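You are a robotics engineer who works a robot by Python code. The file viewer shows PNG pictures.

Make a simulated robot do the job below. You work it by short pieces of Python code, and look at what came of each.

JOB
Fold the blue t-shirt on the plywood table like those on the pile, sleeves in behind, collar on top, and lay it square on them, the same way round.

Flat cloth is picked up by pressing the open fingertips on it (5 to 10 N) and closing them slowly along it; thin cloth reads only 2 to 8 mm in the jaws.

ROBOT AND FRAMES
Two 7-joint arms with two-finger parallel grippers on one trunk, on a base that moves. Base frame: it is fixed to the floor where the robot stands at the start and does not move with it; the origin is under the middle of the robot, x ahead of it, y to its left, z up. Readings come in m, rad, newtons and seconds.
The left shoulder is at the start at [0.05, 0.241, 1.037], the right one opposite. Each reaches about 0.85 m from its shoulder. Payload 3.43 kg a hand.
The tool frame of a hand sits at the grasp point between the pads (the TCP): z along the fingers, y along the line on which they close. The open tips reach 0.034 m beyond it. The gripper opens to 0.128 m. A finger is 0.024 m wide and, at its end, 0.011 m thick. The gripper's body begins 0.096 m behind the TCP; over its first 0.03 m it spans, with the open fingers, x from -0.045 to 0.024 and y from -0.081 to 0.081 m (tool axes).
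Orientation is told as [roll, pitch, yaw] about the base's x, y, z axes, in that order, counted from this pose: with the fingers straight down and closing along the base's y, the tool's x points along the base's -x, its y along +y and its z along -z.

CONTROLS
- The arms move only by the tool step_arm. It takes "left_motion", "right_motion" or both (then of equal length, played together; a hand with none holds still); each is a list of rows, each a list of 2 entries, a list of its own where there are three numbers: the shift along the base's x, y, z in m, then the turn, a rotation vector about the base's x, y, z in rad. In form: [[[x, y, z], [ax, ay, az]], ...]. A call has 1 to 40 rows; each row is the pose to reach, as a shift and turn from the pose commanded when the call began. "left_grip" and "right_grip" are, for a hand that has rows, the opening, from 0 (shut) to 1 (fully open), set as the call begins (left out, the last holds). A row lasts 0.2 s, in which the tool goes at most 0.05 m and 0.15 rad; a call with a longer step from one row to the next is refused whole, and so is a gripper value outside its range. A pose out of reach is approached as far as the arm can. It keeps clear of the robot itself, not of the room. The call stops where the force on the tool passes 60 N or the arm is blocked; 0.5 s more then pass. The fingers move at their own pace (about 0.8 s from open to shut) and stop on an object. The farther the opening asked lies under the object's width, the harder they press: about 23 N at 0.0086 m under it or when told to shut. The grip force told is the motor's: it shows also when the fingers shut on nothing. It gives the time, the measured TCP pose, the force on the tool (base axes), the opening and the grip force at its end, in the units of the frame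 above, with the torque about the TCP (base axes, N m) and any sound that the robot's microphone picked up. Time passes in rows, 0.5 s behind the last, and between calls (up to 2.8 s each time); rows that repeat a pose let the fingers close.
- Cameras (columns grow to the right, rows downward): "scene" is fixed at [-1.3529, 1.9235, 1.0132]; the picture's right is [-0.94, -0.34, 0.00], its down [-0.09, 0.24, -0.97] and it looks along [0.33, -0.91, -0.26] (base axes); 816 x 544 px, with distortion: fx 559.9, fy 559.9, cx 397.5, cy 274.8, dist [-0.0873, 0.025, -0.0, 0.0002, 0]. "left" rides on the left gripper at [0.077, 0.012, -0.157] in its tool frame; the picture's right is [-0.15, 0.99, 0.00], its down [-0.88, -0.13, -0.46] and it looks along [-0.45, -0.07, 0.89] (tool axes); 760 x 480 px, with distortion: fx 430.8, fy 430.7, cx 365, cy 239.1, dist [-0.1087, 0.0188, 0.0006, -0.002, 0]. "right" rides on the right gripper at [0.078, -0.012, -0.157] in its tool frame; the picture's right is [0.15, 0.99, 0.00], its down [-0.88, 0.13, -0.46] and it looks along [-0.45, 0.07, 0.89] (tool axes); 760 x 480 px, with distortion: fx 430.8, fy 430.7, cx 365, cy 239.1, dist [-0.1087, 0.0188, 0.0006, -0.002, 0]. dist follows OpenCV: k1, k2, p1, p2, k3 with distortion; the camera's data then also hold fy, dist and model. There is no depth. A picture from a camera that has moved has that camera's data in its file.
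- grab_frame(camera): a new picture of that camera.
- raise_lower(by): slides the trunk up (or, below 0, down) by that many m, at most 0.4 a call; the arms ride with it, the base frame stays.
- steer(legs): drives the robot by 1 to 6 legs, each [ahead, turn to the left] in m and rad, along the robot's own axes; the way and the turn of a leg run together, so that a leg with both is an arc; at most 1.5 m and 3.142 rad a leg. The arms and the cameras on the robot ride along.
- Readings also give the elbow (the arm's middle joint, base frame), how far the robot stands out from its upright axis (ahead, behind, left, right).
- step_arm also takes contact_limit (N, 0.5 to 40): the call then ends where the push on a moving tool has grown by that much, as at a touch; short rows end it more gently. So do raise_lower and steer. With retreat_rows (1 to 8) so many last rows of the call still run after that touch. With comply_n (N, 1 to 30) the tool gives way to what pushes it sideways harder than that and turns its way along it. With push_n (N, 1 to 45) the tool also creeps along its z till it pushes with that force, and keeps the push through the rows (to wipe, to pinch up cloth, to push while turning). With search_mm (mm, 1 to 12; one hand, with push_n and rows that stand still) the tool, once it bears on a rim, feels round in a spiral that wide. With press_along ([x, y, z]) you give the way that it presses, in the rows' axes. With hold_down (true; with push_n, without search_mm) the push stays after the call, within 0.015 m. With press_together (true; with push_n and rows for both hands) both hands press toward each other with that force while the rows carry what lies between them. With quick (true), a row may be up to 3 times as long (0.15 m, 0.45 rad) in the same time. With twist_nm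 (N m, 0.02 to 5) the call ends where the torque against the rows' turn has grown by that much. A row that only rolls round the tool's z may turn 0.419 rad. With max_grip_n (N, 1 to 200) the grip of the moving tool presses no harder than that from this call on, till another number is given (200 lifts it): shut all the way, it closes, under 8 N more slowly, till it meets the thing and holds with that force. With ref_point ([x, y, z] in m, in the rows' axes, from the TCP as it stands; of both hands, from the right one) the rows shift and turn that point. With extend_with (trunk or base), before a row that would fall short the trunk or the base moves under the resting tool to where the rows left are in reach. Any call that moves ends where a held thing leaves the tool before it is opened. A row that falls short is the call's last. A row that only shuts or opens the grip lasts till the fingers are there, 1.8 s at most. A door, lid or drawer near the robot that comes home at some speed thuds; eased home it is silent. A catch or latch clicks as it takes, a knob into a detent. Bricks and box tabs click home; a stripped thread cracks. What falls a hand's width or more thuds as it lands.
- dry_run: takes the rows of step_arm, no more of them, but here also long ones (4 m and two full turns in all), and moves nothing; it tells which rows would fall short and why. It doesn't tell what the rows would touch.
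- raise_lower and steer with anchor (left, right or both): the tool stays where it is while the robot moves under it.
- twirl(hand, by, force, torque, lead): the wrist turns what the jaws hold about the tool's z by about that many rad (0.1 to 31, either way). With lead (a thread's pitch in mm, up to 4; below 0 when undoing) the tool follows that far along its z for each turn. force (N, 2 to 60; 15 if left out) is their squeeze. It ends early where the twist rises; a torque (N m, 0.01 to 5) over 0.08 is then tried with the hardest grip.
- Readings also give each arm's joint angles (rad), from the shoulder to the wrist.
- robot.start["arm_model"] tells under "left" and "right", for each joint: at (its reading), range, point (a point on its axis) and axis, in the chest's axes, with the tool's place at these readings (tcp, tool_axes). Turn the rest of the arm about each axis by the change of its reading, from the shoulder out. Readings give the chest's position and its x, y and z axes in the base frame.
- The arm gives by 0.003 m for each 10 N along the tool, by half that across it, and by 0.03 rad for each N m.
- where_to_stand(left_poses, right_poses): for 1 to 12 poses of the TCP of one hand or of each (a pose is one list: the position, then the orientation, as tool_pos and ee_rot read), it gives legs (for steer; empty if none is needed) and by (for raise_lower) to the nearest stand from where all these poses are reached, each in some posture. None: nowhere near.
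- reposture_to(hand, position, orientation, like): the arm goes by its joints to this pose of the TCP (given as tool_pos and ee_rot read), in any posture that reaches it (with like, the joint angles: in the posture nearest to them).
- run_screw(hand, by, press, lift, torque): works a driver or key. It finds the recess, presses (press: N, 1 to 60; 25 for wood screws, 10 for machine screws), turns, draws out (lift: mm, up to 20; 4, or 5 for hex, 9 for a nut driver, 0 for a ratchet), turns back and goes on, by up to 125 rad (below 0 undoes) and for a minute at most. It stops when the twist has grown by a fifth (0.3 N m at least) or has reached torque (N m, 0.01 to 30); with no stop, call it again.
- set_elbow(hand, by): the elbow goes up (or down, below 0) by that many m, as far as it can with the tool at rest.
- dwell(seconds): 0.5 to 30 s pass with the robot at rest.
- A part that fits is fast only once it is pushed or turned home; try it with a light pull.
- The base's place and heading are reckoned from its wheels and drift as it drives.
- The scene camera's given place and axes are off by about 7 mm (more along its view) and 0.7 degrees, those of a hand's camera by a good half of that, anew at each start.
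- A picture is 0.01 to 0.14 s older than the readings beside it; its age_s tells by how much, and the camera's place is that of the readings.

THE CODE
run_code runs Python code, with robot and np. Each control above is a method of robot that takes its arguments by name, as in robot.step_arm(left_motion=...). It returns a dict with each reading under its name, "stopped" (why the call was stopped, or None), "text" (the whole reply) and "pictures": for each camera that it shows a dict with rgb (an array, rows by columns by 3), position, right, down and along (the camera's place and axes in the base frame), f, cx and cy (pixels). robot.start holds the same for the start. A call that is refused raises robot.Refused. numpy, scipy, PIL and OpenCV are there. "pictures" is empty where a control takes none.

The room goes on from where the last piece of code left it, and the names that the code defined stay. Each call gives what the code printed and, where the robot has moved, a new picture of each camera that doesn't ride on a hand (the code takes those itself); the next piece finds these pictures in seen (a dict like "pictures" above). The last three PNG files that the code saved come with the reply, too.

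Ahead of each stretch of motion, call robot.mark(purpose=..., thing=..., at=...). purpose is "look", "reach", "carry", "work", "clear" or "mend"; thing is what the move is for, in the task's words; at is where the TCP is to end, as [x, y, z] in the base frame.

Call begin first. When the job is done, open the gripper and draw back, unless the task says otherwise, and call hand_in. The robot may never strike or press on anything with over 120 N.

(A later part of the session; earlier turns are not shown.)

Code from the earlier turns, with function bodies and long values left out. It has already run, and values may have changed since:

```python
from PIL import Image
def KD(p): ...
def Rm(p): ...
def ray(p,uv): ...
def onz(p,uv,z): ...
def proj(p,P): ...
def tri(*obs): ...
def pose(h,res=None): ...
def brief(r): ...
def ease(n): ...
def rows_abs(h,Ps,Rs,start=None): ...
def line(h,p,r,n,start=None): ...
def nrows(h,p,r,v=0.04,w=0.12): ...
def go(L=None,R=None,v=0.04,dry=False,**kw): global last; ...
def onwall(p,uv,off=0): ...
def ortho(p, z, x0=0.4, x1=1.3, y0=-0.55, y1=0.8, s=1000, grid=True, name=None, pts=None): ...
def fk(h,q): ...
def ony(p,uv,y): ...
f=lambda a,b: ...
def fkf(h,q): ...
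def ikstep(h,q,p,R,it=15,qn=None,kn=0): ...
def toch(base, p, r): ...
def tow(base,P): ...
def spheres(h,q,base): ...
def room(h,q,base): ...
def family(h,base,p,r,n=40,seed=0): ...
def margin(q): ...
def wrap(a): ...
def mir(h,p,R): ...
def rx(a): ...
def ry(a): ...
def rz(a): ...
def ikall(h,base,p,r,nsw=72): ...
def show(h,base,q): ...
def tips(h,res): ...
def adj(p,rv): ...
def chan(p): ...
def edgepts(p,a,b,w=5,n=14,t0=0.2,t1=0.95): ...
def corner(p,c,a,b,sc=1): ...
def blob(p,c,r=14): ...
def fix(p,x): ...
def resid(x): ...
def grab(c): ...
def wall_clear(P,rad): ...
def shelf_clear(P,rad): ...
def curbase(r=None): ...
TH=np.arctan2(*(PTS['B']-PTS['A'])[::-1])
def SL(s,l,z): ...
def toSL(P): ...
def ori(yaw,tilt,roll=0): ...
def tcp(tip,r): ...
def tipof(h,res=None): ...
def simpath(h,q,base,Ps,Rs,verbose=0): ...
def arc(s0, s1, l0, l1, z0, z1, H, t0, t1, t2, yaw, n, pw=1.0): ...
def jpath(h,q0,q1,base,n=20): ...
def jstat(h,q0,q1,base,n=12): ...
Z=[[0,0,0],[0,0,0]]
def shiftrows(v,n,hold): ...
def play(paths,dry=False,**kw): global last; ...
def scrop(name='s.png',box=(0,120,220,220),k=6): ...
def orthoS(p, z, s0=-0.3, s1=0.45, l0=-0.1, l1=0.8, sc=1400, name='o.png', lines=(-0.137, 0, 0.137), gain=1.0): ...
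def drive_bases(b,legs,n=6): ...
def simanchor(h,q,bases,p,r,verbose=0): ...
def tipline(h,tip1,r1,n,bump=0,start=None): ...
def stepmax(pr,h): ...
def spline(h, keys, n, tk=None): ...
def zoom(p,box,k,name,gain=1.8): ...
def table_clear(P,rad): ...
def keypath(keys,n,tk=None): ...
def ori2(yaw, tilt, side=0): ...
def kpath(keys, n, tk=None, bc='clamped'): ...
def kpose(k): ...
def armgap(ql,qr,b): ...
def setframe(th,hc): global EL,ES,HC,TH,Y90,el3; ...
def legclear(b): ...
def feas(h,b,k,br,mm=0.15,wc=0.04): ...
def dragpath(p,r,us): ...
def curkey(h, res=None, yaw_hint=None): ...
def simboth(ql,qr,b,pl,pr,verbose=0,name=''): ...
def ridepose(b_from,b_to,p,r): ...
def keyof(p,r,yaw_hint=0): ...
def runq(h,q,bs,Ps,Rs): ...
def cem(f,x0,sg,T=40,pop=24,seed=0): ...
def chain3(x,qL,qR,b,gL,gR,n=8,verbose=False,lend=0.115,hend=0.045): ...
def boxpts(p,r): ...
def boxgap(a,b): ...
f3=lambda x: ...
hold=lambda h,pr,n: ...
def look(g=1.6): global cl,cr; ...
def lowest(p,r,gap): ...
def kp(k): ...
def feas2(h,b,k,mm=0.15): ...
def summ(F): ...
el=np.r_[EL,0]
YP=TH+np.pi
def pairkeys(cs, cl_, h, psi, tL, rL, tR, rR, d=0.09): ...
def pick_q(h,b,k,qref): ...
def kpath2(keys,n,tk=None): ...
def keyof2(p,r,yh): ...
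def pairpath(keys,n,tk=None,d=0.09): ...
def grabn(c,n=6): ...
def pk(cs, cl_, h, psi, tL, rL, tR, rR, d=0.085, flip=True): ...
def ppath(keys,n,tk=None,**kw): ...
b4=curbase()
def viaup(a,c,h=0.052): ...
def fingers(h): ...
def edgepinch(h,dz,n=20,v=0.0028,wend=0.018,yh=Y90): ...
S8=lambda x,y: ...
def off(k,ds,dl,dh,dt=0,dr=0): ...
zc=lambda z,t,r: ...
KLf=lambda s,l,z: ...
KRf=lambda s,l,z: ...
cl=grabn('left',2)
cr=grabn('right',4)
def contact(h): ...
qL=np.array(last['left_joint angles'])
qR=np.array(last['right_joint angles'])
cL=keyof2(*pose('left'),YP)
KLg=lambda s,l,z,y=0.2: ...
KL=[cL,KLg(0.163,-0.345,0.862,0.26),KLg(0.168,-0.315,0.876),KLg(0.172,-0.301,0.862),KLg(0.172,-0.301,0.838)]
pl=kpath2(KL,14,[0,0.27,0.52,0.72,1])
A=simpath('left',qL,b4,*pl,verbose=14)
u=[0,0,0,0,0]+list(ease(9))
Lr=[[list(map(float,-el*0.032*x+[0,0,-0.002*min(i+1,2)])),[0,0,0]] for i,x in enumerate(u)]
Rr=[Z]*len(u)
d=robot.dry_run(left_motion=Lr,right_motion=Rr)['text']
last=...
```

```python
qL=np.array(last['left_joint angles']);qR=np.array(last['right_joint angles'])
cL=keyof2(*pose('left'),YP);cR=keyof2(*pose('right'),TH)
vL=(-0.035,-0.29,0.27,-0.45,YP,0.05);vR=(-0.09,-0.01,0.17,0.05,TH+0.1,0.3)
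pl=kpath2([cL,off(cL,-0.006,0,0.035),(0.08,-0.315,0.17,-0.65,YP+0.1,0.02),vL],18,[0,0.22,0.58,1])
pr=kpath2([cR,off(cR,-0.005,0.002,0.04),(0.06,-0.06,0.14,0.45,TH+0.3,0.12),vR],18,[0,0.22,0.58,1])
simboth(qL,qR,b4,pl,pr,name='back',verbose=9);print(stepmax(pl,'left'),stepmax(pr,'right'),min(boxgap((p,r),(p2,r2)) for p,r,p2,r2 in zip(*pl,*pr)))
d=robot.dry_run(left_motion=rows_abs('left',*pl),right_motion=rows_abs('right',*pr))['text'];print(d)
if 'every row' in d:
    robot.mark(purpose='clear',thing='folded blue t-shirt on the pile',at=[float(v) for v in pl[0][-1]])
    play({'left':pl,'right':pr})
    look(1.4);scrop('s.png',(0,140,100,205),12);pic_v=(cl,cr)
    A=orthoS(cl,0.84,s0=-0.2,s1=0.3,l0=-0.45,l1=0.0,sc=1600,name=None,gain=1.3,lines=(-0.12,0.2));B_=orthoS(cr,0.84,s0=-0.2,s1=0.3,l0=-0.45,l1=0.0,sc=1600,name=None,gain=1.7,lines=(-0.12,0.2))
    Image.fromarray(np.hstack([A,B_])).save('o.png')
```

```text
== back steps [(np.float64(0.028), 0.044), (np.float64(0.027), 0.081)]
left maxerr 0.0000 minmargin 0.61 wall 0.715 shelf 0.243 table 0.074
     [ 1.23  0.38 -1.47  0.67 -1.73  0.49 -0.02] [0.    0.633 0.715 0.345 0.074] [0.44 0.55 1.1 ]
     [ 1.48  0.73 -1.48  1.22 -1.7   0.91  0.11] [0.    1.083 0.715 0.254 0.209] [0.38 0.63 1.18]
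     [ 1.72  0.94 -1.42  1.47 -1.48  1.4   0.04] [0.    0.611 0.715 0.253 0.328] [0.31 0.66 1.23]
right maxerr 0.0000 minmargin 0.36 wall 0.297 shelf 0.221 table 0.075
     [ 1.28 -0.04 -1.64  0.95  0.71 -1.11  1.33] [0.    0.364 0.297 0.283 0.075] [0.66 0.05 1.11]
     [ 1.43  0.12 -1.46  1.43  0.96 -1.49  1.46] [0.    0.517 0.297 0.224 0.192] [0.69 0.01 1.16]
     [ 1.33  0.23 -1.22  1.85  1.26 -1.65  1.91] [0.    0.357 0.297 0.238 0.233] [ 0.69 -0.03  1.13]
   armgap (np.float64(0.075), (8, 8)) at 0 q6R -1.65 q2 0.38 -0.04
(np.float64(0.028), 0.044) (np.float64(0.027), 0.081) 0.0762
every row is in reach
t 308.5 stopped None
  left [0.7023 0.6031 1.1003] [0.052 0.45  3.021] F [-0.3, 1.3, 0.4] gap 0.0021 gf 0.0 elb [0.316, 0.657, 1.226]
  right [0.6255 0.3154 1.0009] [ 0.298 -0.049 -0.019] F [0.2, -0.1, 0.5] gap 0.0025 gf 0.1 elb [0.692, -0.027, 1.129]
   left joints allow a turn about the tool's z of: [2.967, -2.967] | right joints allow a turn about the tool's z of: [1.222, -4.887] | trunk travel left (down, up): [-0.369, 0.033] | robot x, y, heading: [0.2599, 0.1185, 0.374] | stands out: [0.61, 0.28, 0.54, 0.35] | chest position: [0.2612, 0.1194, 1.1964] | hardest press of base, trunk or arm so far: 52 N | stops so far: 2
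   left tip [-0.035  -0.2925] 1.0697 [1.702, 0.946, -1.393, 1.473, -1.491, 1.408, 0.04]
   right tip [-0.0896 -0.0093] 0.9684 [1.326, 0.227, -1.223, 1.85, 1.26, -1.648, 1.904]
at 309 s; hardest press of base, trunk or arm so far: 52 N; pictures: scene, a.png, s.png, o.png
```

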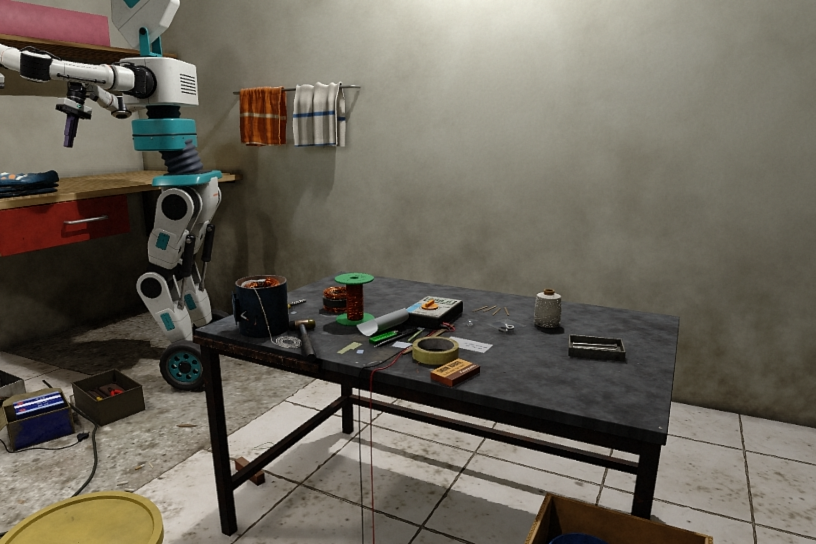

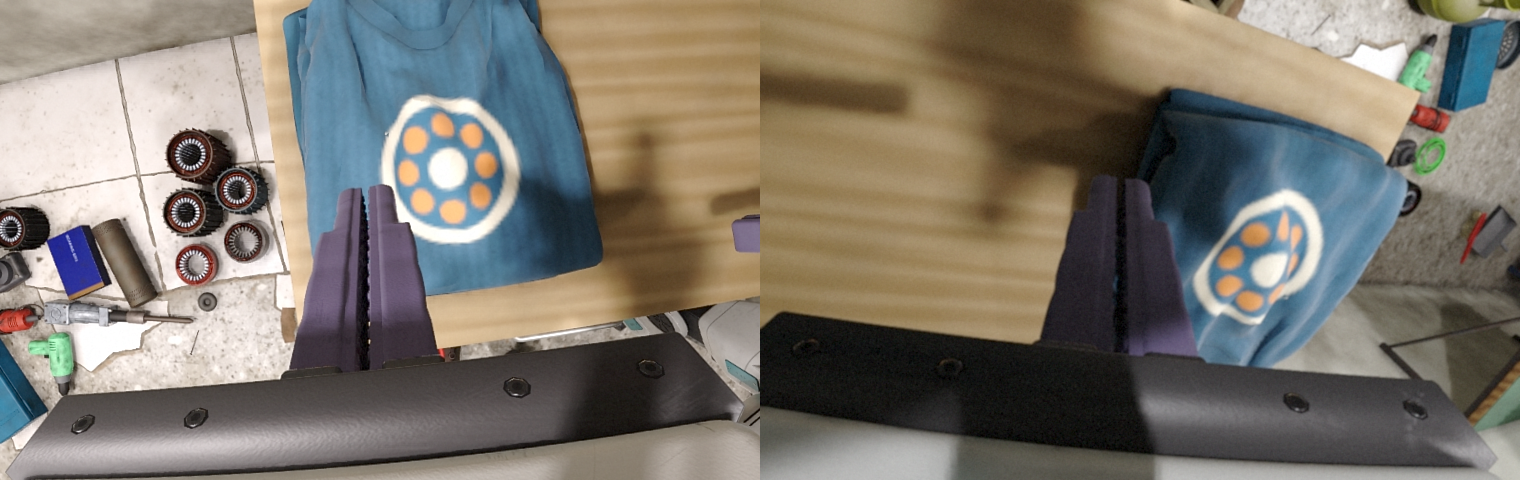

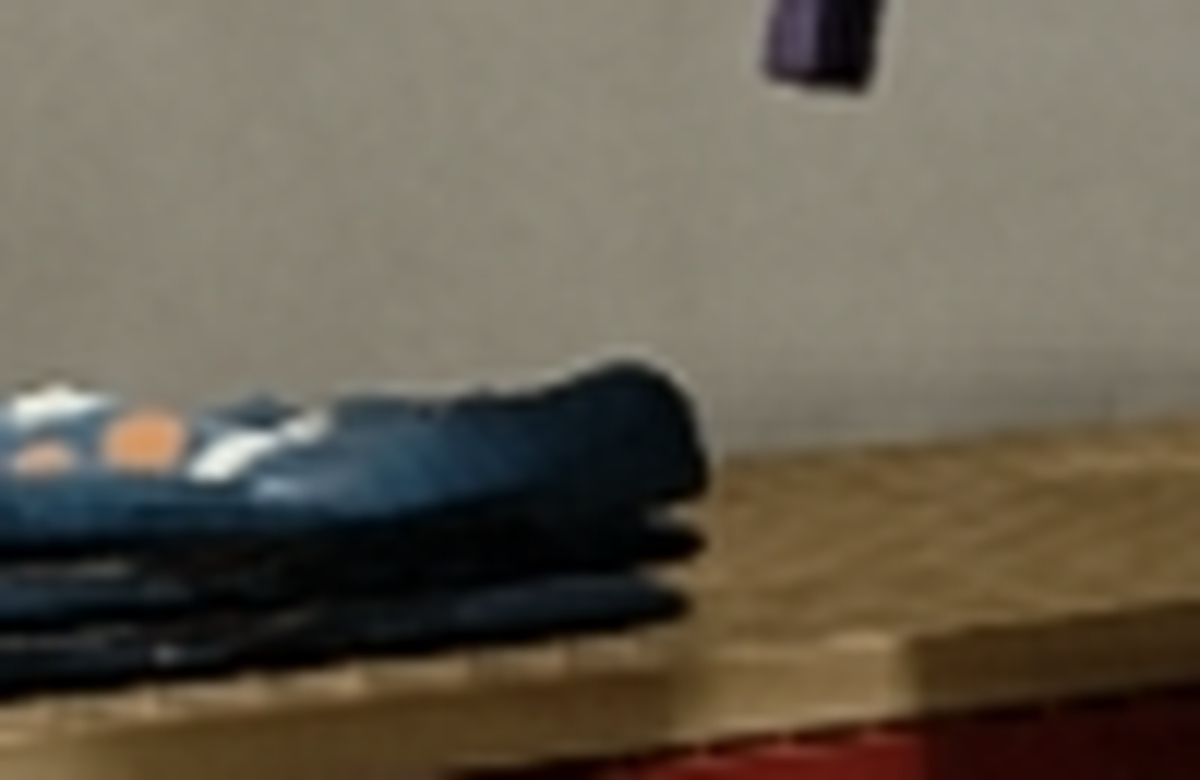

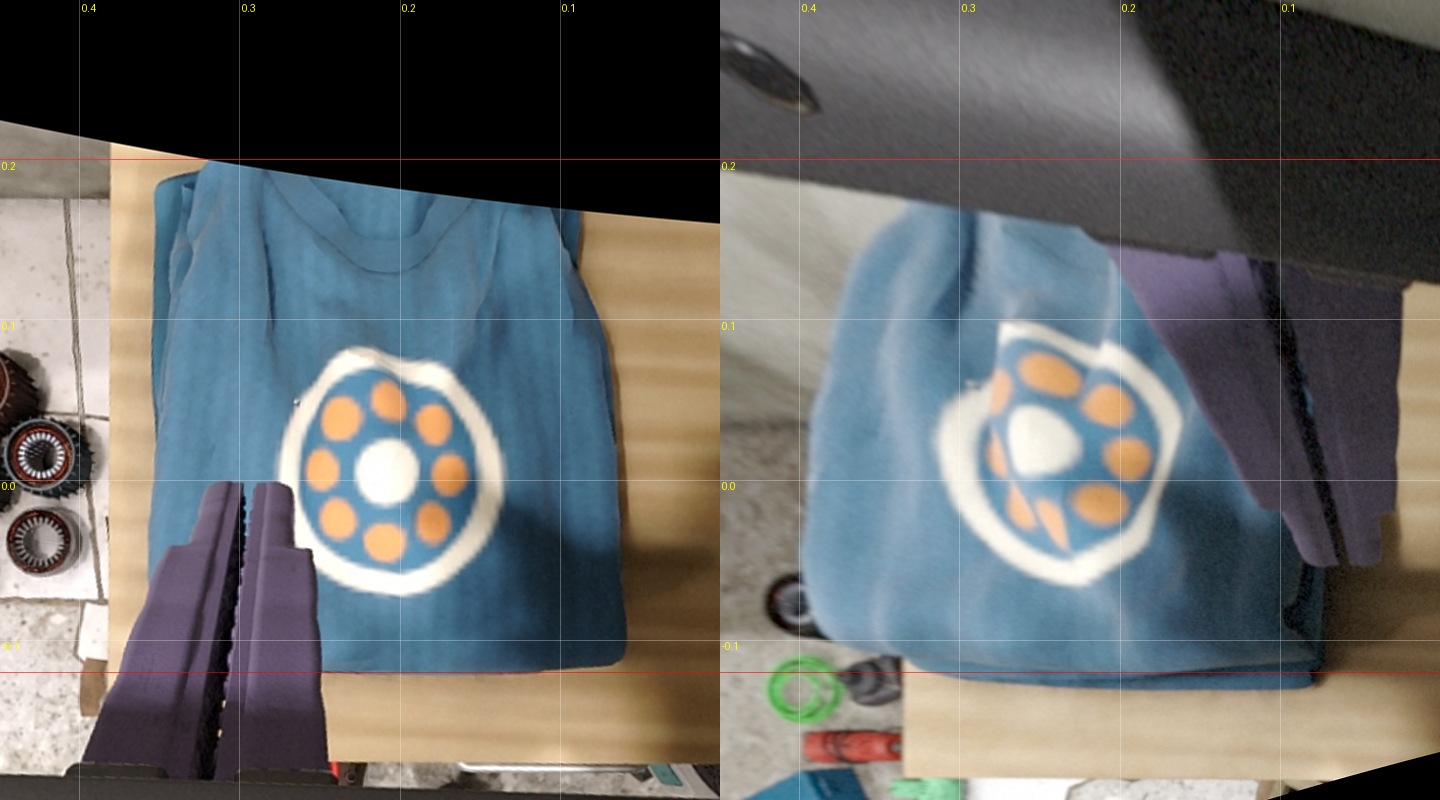

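```python
cl=grabn('left',2);cr=grabn('right',5)
zoom(cr,(360,70,680,370),4,'z2.png',gain=2.3);zoom(cl,(270,0,620,310),3.6,'z.png',gain=1.2)
for n,a,b_ in(('centre',(448,169),(510,270)),('top dot',(442,125),(489,299)),('right dot',(486,164),(469,259)),('near-right dot',(479,195),(494,235)),('far-right dot',(471,135),(468,285)),('spot',(387,134),(527,297))):
    X,e=tri((cl,a),(cr,b_));print(n,toSL(X).round(3),X[2].round(3),e)
```

```text
centre [[ 0.001 -0.214]] 0.876 [0.0011, 0.0011]
top dot [[ 0.042 -0.213]] 0.869 [0.0007, 0.0007]
right dot [[ 0.001 -0.175]] 0.862 [0.0001, 0.0001]
near-right dot [[-0.028 -0.187]] 0.866 [0.0001, 0.0001]
far-right dot [[ 0.03  -0.185]] 0.863 [0.0005, 0.0005]
spot [[ 0.042 -0.266]] 0.864 [0.0007, 0.0007]
at 309 s; hardest press of base, trunk or arm so far: 52 N; pictures: z2.png, z.png
```

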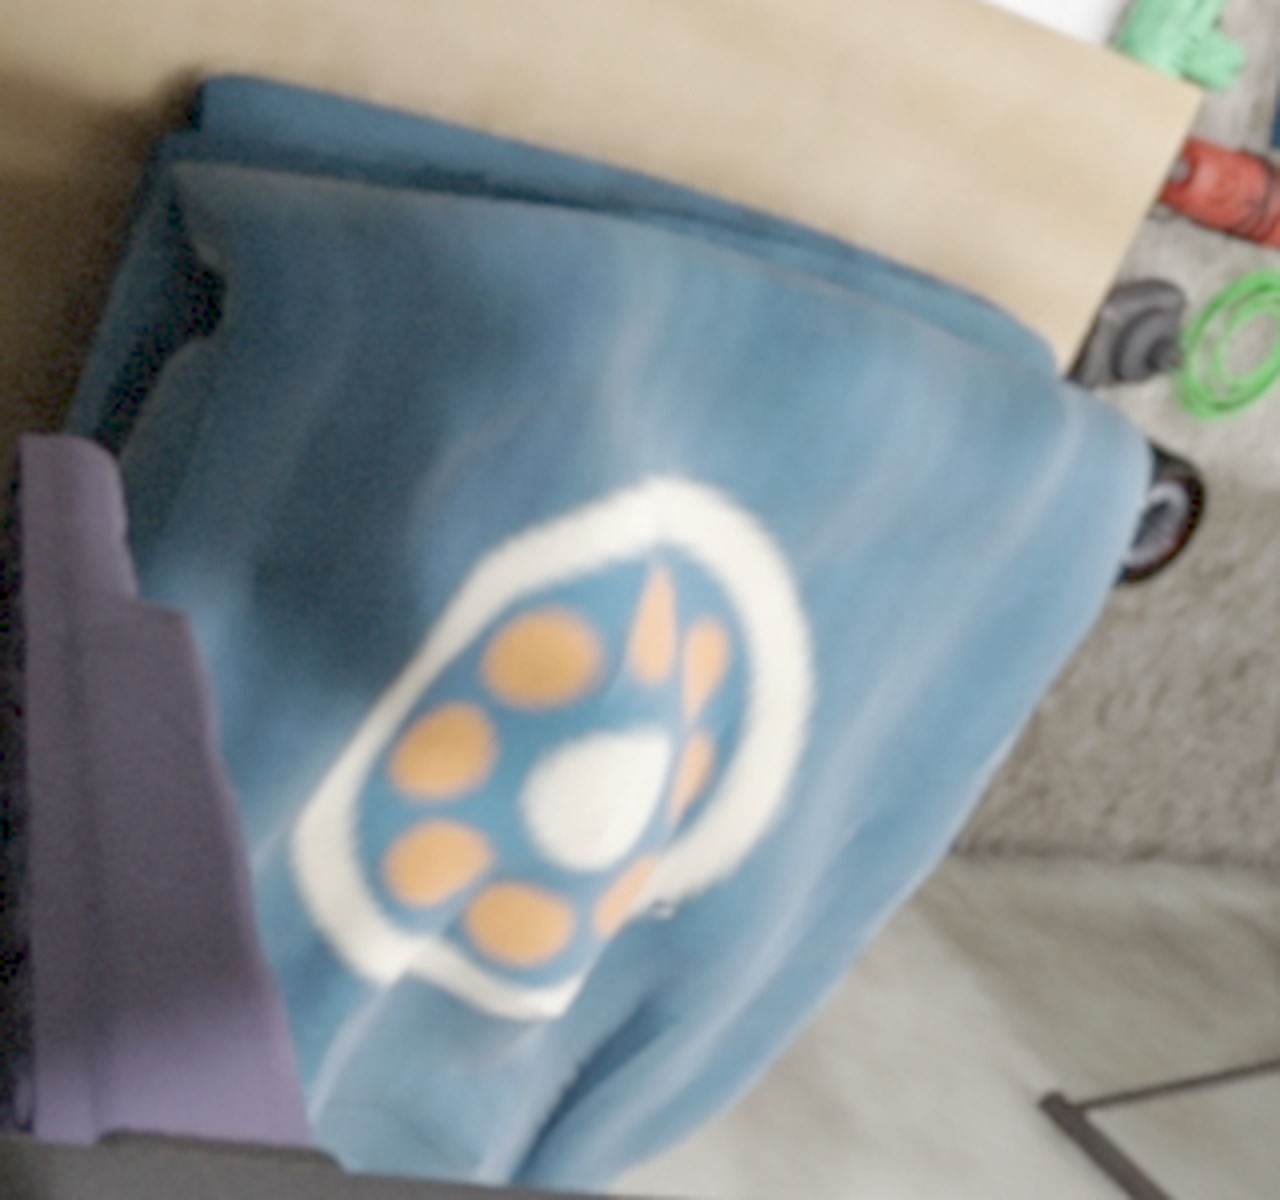

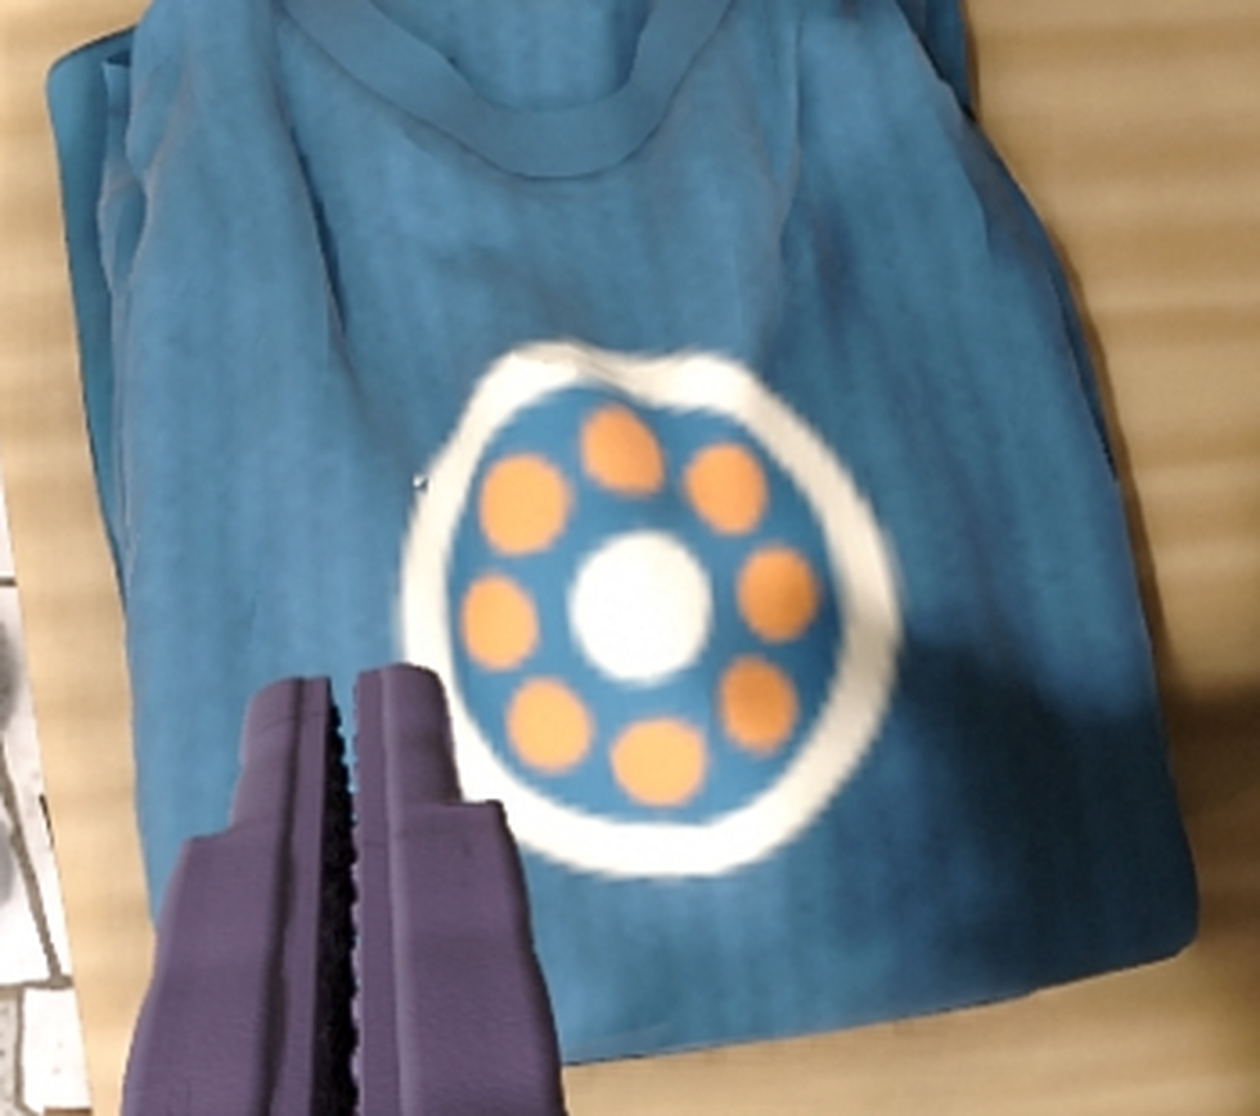

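```python
qL=np.array(last['left_joint angles']);qR=np.array(last['right_joint angles'])
cL=keyof2(*pose('left'),YP);cR=keyof2(*pose('right'),TH)
pLk=lambda s,l,z:(s,l,zc(z,0.3,0),-0.3,YP+0.1,0.0);pRk=lambda s,l,z:(s,l,zc(z,0.25,0.3),0.25,TH+0.35,0.3)
KL=[cL,pLk(-0.083,-0.333,0.895),pLk(-0.084,-0.334,0.836)];KR=[cR,pRk(-0.084,-0.105,0.897),pRk(-0.085,-0.109,0.836)]
pl=kpath2(KL,15,[0,0.62,1]);pr=kpath2(KR,15,[0,0.62,1])
simboth(qL,qR,b4,pl,pr,name='pat',verbose=15);print(stepmax(pl,'left'),stepmax(pr,'right'),min(boxgap((p,r),(p2,r2)) for p,r,p2,r2 in zip(*pl,*pr)))
print([tuple(float(v) for v in np.round(np.array(keyof2(p,r,TH))[[1,2]],3)) for p,r in zip(*pr)][6:])
d=robot.dry_run(left_motion=rows_abs('left',*pl),right_motion=rows_abs('right',*pr))['text'];print(d)
```

```text
== pat steps [(np.float64(0.026), 0.029), (np.float64(0.016), 0.047)]
left maxerr 0.0000 minmargin 0.60 wall 0.715 shelf 0.255 table 0.101
     [ 1.69  0.94 -1.4   1.47 -1.49  1.4   0.04] [0.    0.605 0.715 0.255 0.323] [0.31 0.66 1.23]
     [ 1.36  0.99 -1.58  1.45 -1.69  1.07  0.09] [0.    0.933 0.715 0.403 0.101] [0.3  0.66 1.16]
right maxerr 0.0000 minmargin 0.36 wall 0.297 shelf 0.239 table 0.101
     [ 1.33  0.23 -1.23  1.84  1.25 -1.64  1.89] [0.    0.364 0.297 0.239 0.229] [ 0.69 -0.03  1.13]
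     [ 1.21  0.   -1.49  1.48  0.94 -1.32  1.59] [0.    0.404 0.297 0.298 0.101] [0.66 0.04 1.09]
   armgap (np.float64(0.104), (8, 8)) at 10 q6R -1.64 q2 0.94 -0.0
(np.float64(0.026), 0.029) (np.float64(0.016), 0.047) 0.1022
[(-0.082, 0.131), (-0.094, 0.119), (-0.103, 0.107), (-0.109, 0.092), (-0.111, 0.078), (-0.112, 0.064), (-0.111, 0.052), (-0.11, 0.044), (-0.109, 0.041)]
every row is in reach
at 309 s; hardest press of base, trunk or arm so far: 52 N; pictures: scene
```

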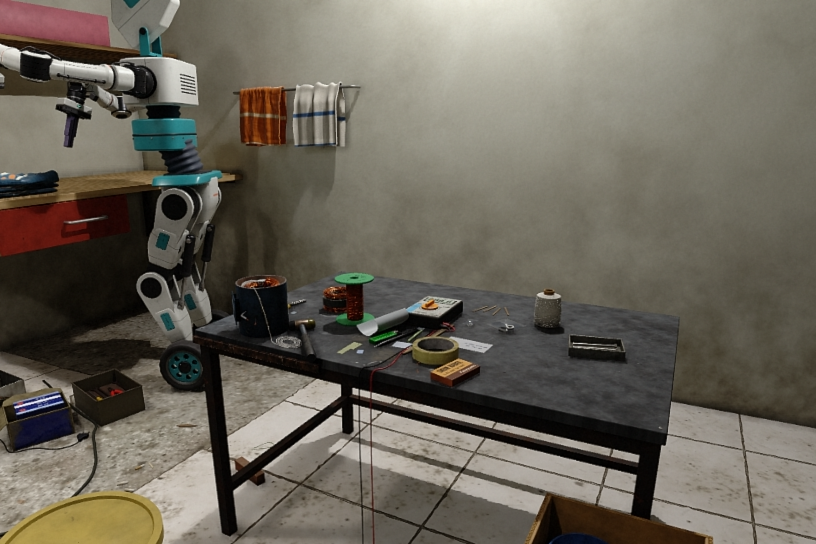

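```python
robot.mark(purpose='work',thing='blue t-shirt on the pile: pat the fold flat',at=[float(v) for v in pr[0][-1]])
play({'left':pl,'right':pr})
last=robot.step_arm(left_motion=[Z]*5,right_motion=[Z]*5,push_n=6,press_along=[0,0,-1]);brief(last)
print(contact('left')[:,2],contact('right')[:,2])
look(1.5);scrop('s.png',(0,140,100,205),12)
```

```text
t 312.0 stopped None
  left [0.6633 0.6465 0.8723] [-0.003  0.299  3.114] F [-0.5, 0.8, 2.6] gap 0.0021 gf 0.1 elb [0.3, 0.66, 1.161]
  right [0.6391 0.4128 0.8742] [ 0.302 -0.25   0.222] F [0.8, -0.1, 2.6] gap 0.0023 gf 0.0 elb [0.658, 0.037, 1.087]
   left joints allow a turn about the tool's z of: [2.967, -2.793] | right joints allow a turn about the tool's z of: [1.92, -4.712] | trunk travel left (down, up): [-0.369, 0.033] | robot x, y, heading: [0.2599, 0.1185, 0.374] | stands out: [0.6, 0.28, 0.55, 0.29] | chest position: [0.2611, 0.1194, 1.1972] | hardest press of base, trunk or arm so far: 52 N | stops so far: 2
   left tip [-0.0839 -0.3335] 0.8398 [1.377, 0.995, -1.604, 1.464, -1.688, 1.066, 0.094]
   right tip [-0.0846 -0.1097] 0.8427 [1.204, -0.002, -1.491, 1.475, 0.941, -1.316, 1.593]
t 313.8 stopped None
  left [0.6629 0.6464 0.8673] [-0.003  0.299  3.114] F [-0.3, 1.2, 3.7] gap 0.0021 gf 0.4 elb [0.301, 0.66, 1.159]
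  right [0.6388 0.4128 0.87  ] [ 0.302 -0.25   0.222] F [1.9, 0.2, 2.2] gap 0.0023 gf 0.0 elb [0.657, 0.037, 1.085]
   left joints allow a turn about the tool's z of: [2.967, -2.793] | right joints allow a turn about the tool's z of: [1.92, -4.712] | trunk travel left (down, up): [-0.369, 0.033] | robot x, y, heading: [0.2599, 0.1185, 0.374] | stands out: [0.6, 0.28, 0.55, 0.29] | chest position: [0.2611, 0.1193, 1.1972] | hardest press of base, trunk or arm so far: 52 N | stops so far: 2
[0.8312 0.8313] [0.8321 0.8381]
at 315 s; hardest press of base, trunk or arm so far: 52 N; pictures: scene, a.png, s.png
```

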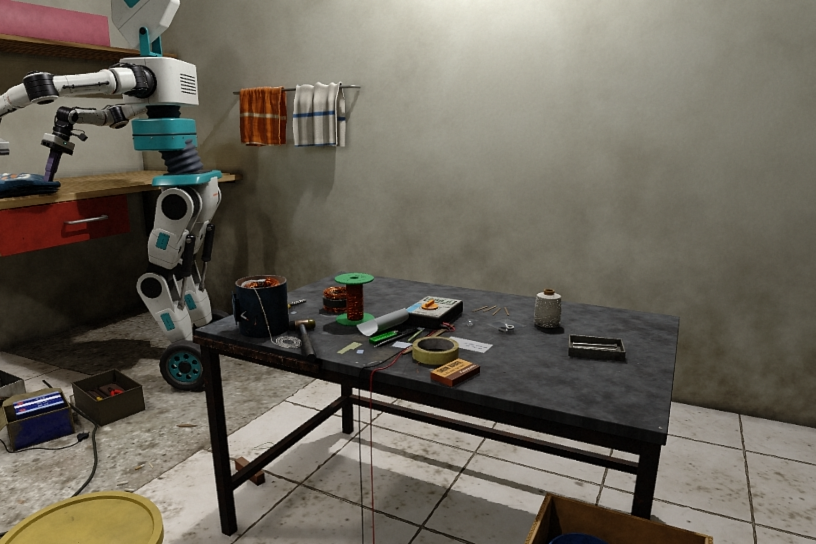

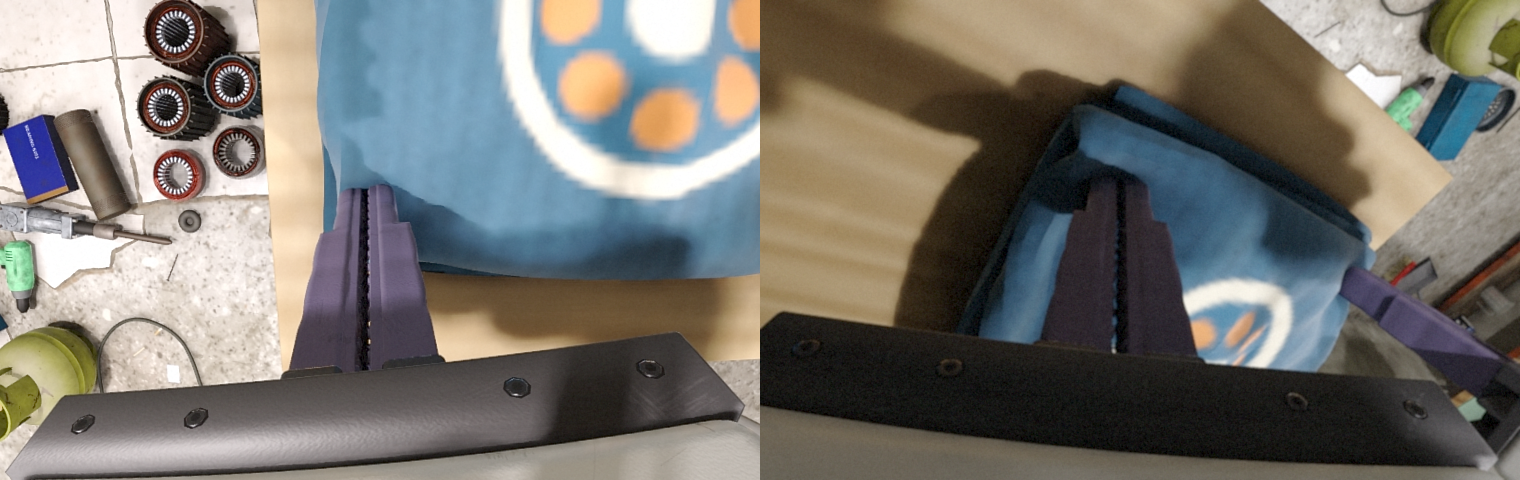

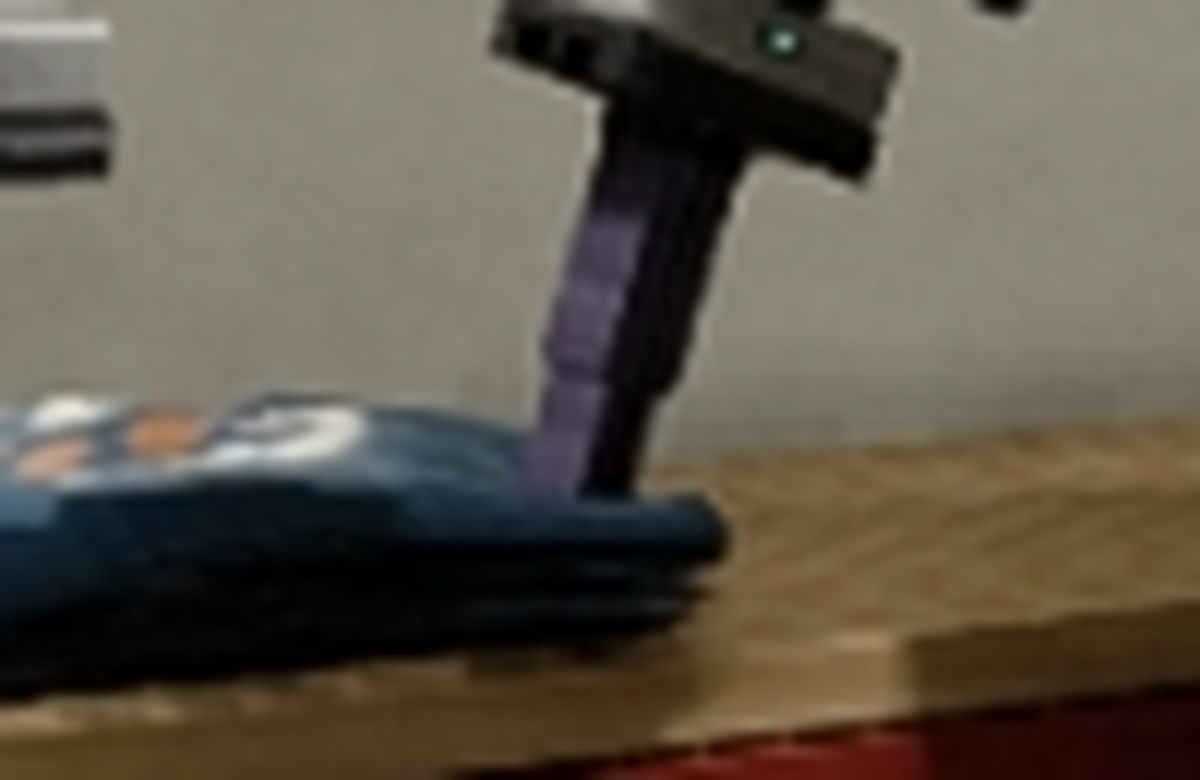

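```python
qL=np.array(last['left_joint angles']);qR=np.array(last['right_joint angles'])
cL=keyof2(*pose('left'),YP);cR=keyof2(*pose('right'),TH)
KL=[cL,off(cL,0.002,0.004,0.05),pLk(-0.03,-0.255,0.915),pLk(0.0,-0.222,0.9)];vR=(-0.09,0.0,0.13,0.05,TH+0.2,0.4)
KR=[cR,off(cR,0,0.004,0.05),off(cR,-0.003,0.06,0.082,-0.12,0.06),vR]
pl=kpath2(KL,13,[0,0.3,0.68,1]);pr=kpath2(KR,13,[0,0.3,0.68,1])
simboth(qL,qR,b4,pl,pr,name='pat2',verbose=13);print(stepmax(pl,'left'),stepmax(pr,'right'),min(boxgap((p,r),(p2,r2)) for p,r,p2,r2 in zip(*pl,*pr)))
d=robot.dry_run(left_motion=rows_abs('left',*pl),right_motion=rows_abs('right',*pr))['text'];print(d)
if 'every row' in d:
    robot.mark(purpose='reach',thing='lump in the middle of the blue t-shirt',at=[float(v) for v in kp(pLk(0.0,-0.222,0.84))[0]])
    play({'left':pl,'right':pr})
    look(1.6);scrop('s.png',(0,140,100,205),12)
```

```text
== pat2 steps [(np.float64(0.022), 0.001), (np.float64(0.017), 0.053)]
left maxerr 0.0000 minmargin 0.75 wall 0.715 shelf 0.299 table 0.102
     [ 1.38  0.99 -1.6   1.46 -1.69  1.07  0.09] [0.    0.94  0.715 0.404 0.102] [0.3  0.66 1.16]
     [ 1.5   0.71 -1.58  1.49 -1.73  1.23  0.4 ] [0.    0.775 0.715 0.299 0.165] [0.38 0.63 1.18]
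right maxerr 0.0000 minmargin 0.40 wall 0.297 shelf 0.261 table 0.103
     [ 1.2  -0.   -1.49  1.48  0.94 -1.32  1.6 ] [0.    0.401 0.297 0.298 0.103] [0.66 0.04 1.09]
     [ 1.22  0.37 -1.26  1.96  1.19 -1.47  1.78] [0.    0.533 0.297 0.261 0.189] [ 0.69 -0.07  1.1 ]
   armgap (np.float64(0.086), (8, 8)) at 7 q6R -1.47 q2 0.71 -0.0
(np.float64(0.022), 0.001) (np.float64(0.017), 0.053) 0.0828
every row is in reach
t 317.6 stopped None
  left [0.7331 0.5262 0.9356] [-0.004  0.297  3.114] F [-0.1, 1.3, 0.8] gap 0.0021 gf 0.0 elb [0.381, 0.628, 1.18]
  right [0.6252 0.3029 0.9618] [ 0.401 -0.047  0.077] F [0.0, -0.7, 1.4] gap 0.0025 gf 0.1 elb [0.689, -0.072, 1.098]
   left joints allow a turn about the tool's z of: [3.316, -2.618] | right joints allow a turn about the tool's z of: [1.571, -4.887] | trunk travel left (down, up): [-0.369, 0.033] | robot x, y, heading: [0.2599, 0.1185, 0.374] | stands out: [0.63, 0.28, 0.49, 0.4] | chest position: [0.2613, 0.1195, 1.1979] | hardest press of base, trunk or arm so far: 52 N | stops so far: 2
   left tip [ 0.0003 -0.2228] 0.9031 [1.499, 0.719, -1.58, 1.496, -1.74, 1.237, 0.405]
   right tip [-0.0901 -0.    ] 0.9305 [1.206, 0.363, -1.251, 1.955, 1.183, -1.477, 1.773]
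at 318 s; hardest press of base, trunk or arm so far: 52 N; pictures: scene, a.png, s.png
```

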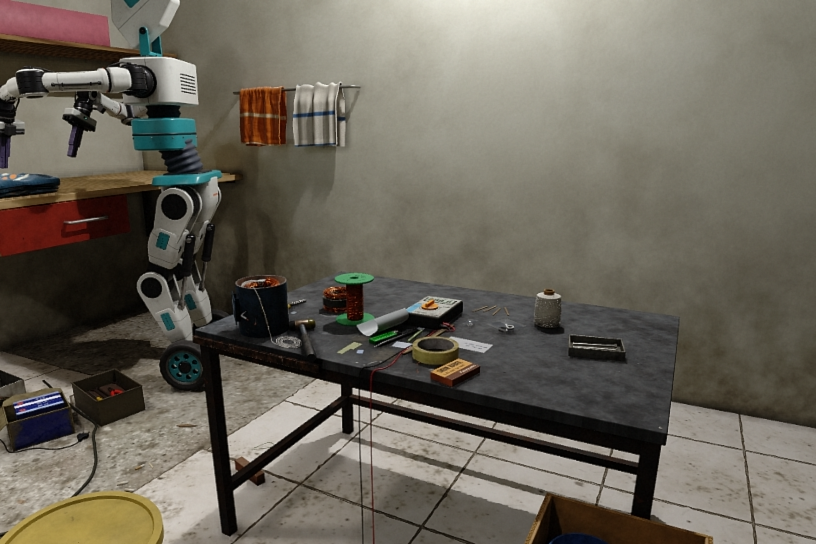

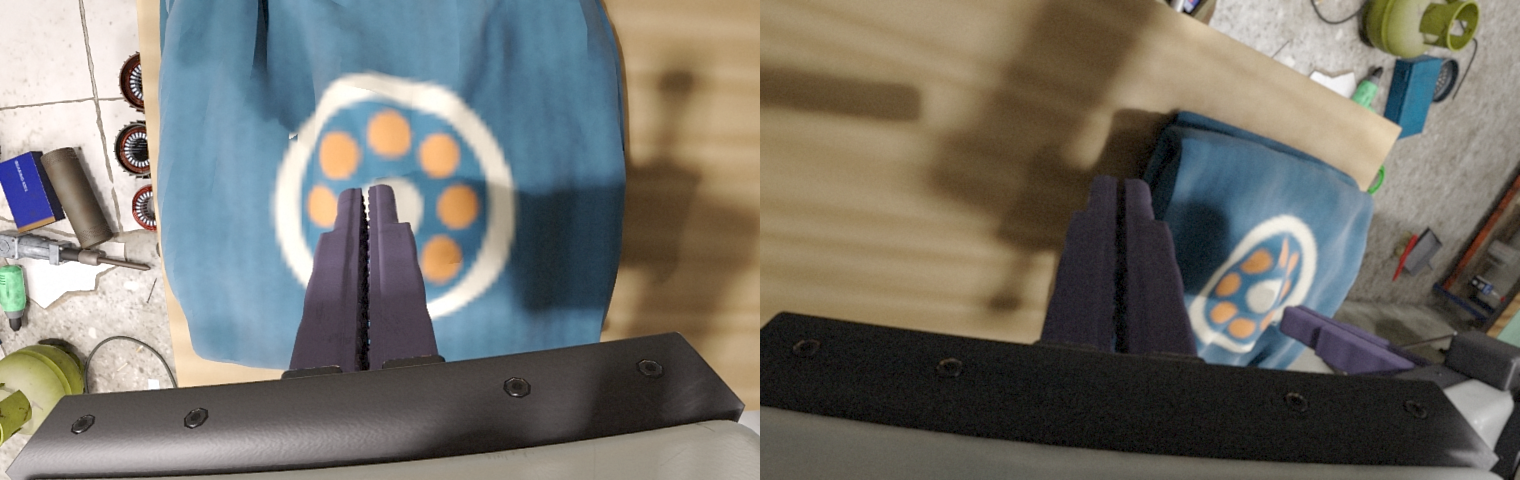

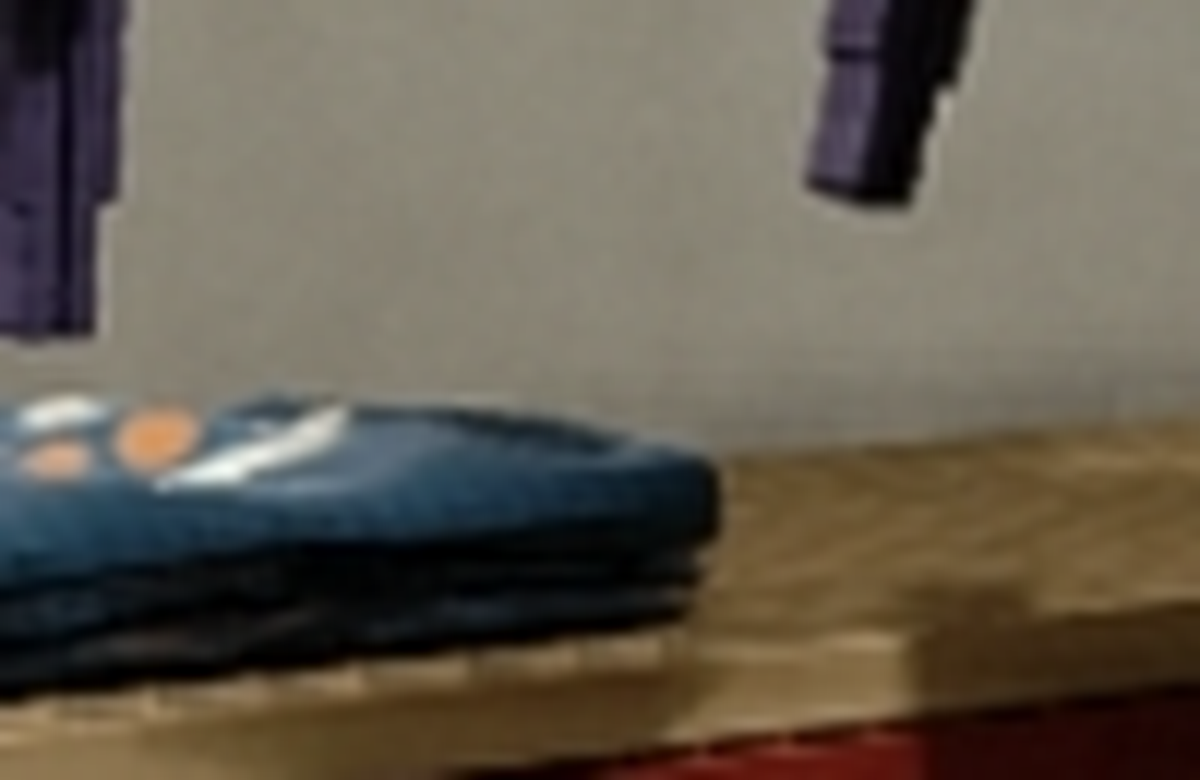

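```python
robot.mark(purpose='work',thing='blue t-shirt on the pile: pat the middle flat',at=[float(v) for v in kp(pLk(0.0,-0.222,0.84))[0]])
cL=keyof2(*pose('left'),YP)
pl=kpath2([cL,pLk(0.003,-0.22,0.843)],8)
play({'left':pl},left_grip=0.22)
last=robot.step_arm(left_motion=[Z]*6,push_n=7,press_along=[0,0,-1]);brief(last)
print(contact('left')[:,2])
look(1.6);scrop('s.png',(0,140,100,205),12)
```

```text
t 319.5 stopped None
  left [0.7351 0.5225 0.8801] [0.003 0.3   3.117] F [-0.9, 0.7, 3.0] gap 0.0279 gf 0.0 elb [0.385, 0.622, 1.155]
  right [0.6251 0.303  0.9619] [ 0.401 -0.047  0.077] F [0.0, -0.7, 1.4] gap 0.0025 gf 0.0 elb [0.689, -0.071, 1.098]
   left joints allow a turn about the tool's z of: [3.316, -2.618] | trunk travel left (down, up): [-0.369, 0.033] | robot x, y, heading: [0.2599, 0.1185, 0.374] | stands out: [0.63, 0.28, 0.49, 0.39] | chest position: [0.2611, 0.1194, 1.1979] | hardest press of base, trunk or arm so far: 52 N | stops so far: 2
   left tip [ 0.0028 -0.2192] 0.8476 [1.401, 0.693, -1.606, 1.452, -1.801, 1.133, 0.408]
t 321.3 stopped None
  left [0.7354 0.5227 0.8746] [0.004 0.302 3.115] F [0.8, 0.9, 4.4] gap 0.0279 gf 0.0 elb [0.386, 0.622, 1.152]
  right [0.625  0.3029 0.962 ] [ 0.401 -0.047  0.077] F [0.1, -0.7, 1.4] gap 0.0025 gf 0.0 elb [0.689, -0.071, 1.098]
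   left joints allow a turn about the tool's z of: [3.316, -2.618] | trunk travel left (down, up): [-0.369, 0.033] | robot x, y, heading: [0.2599, 0.1185, 0.374] | stands out: [0.63, 0.28, 0.49, 0.39] | chest position: [0.261, 0.1193, 1.1979] | hardest press of base, trunk or arm so far: 52 N | stops so far: 2
[0.8385 0.8386]
at 324 s; hardest press of base, trunk or arm so far: 52 N; pictures: scene, a.png, s.png
```

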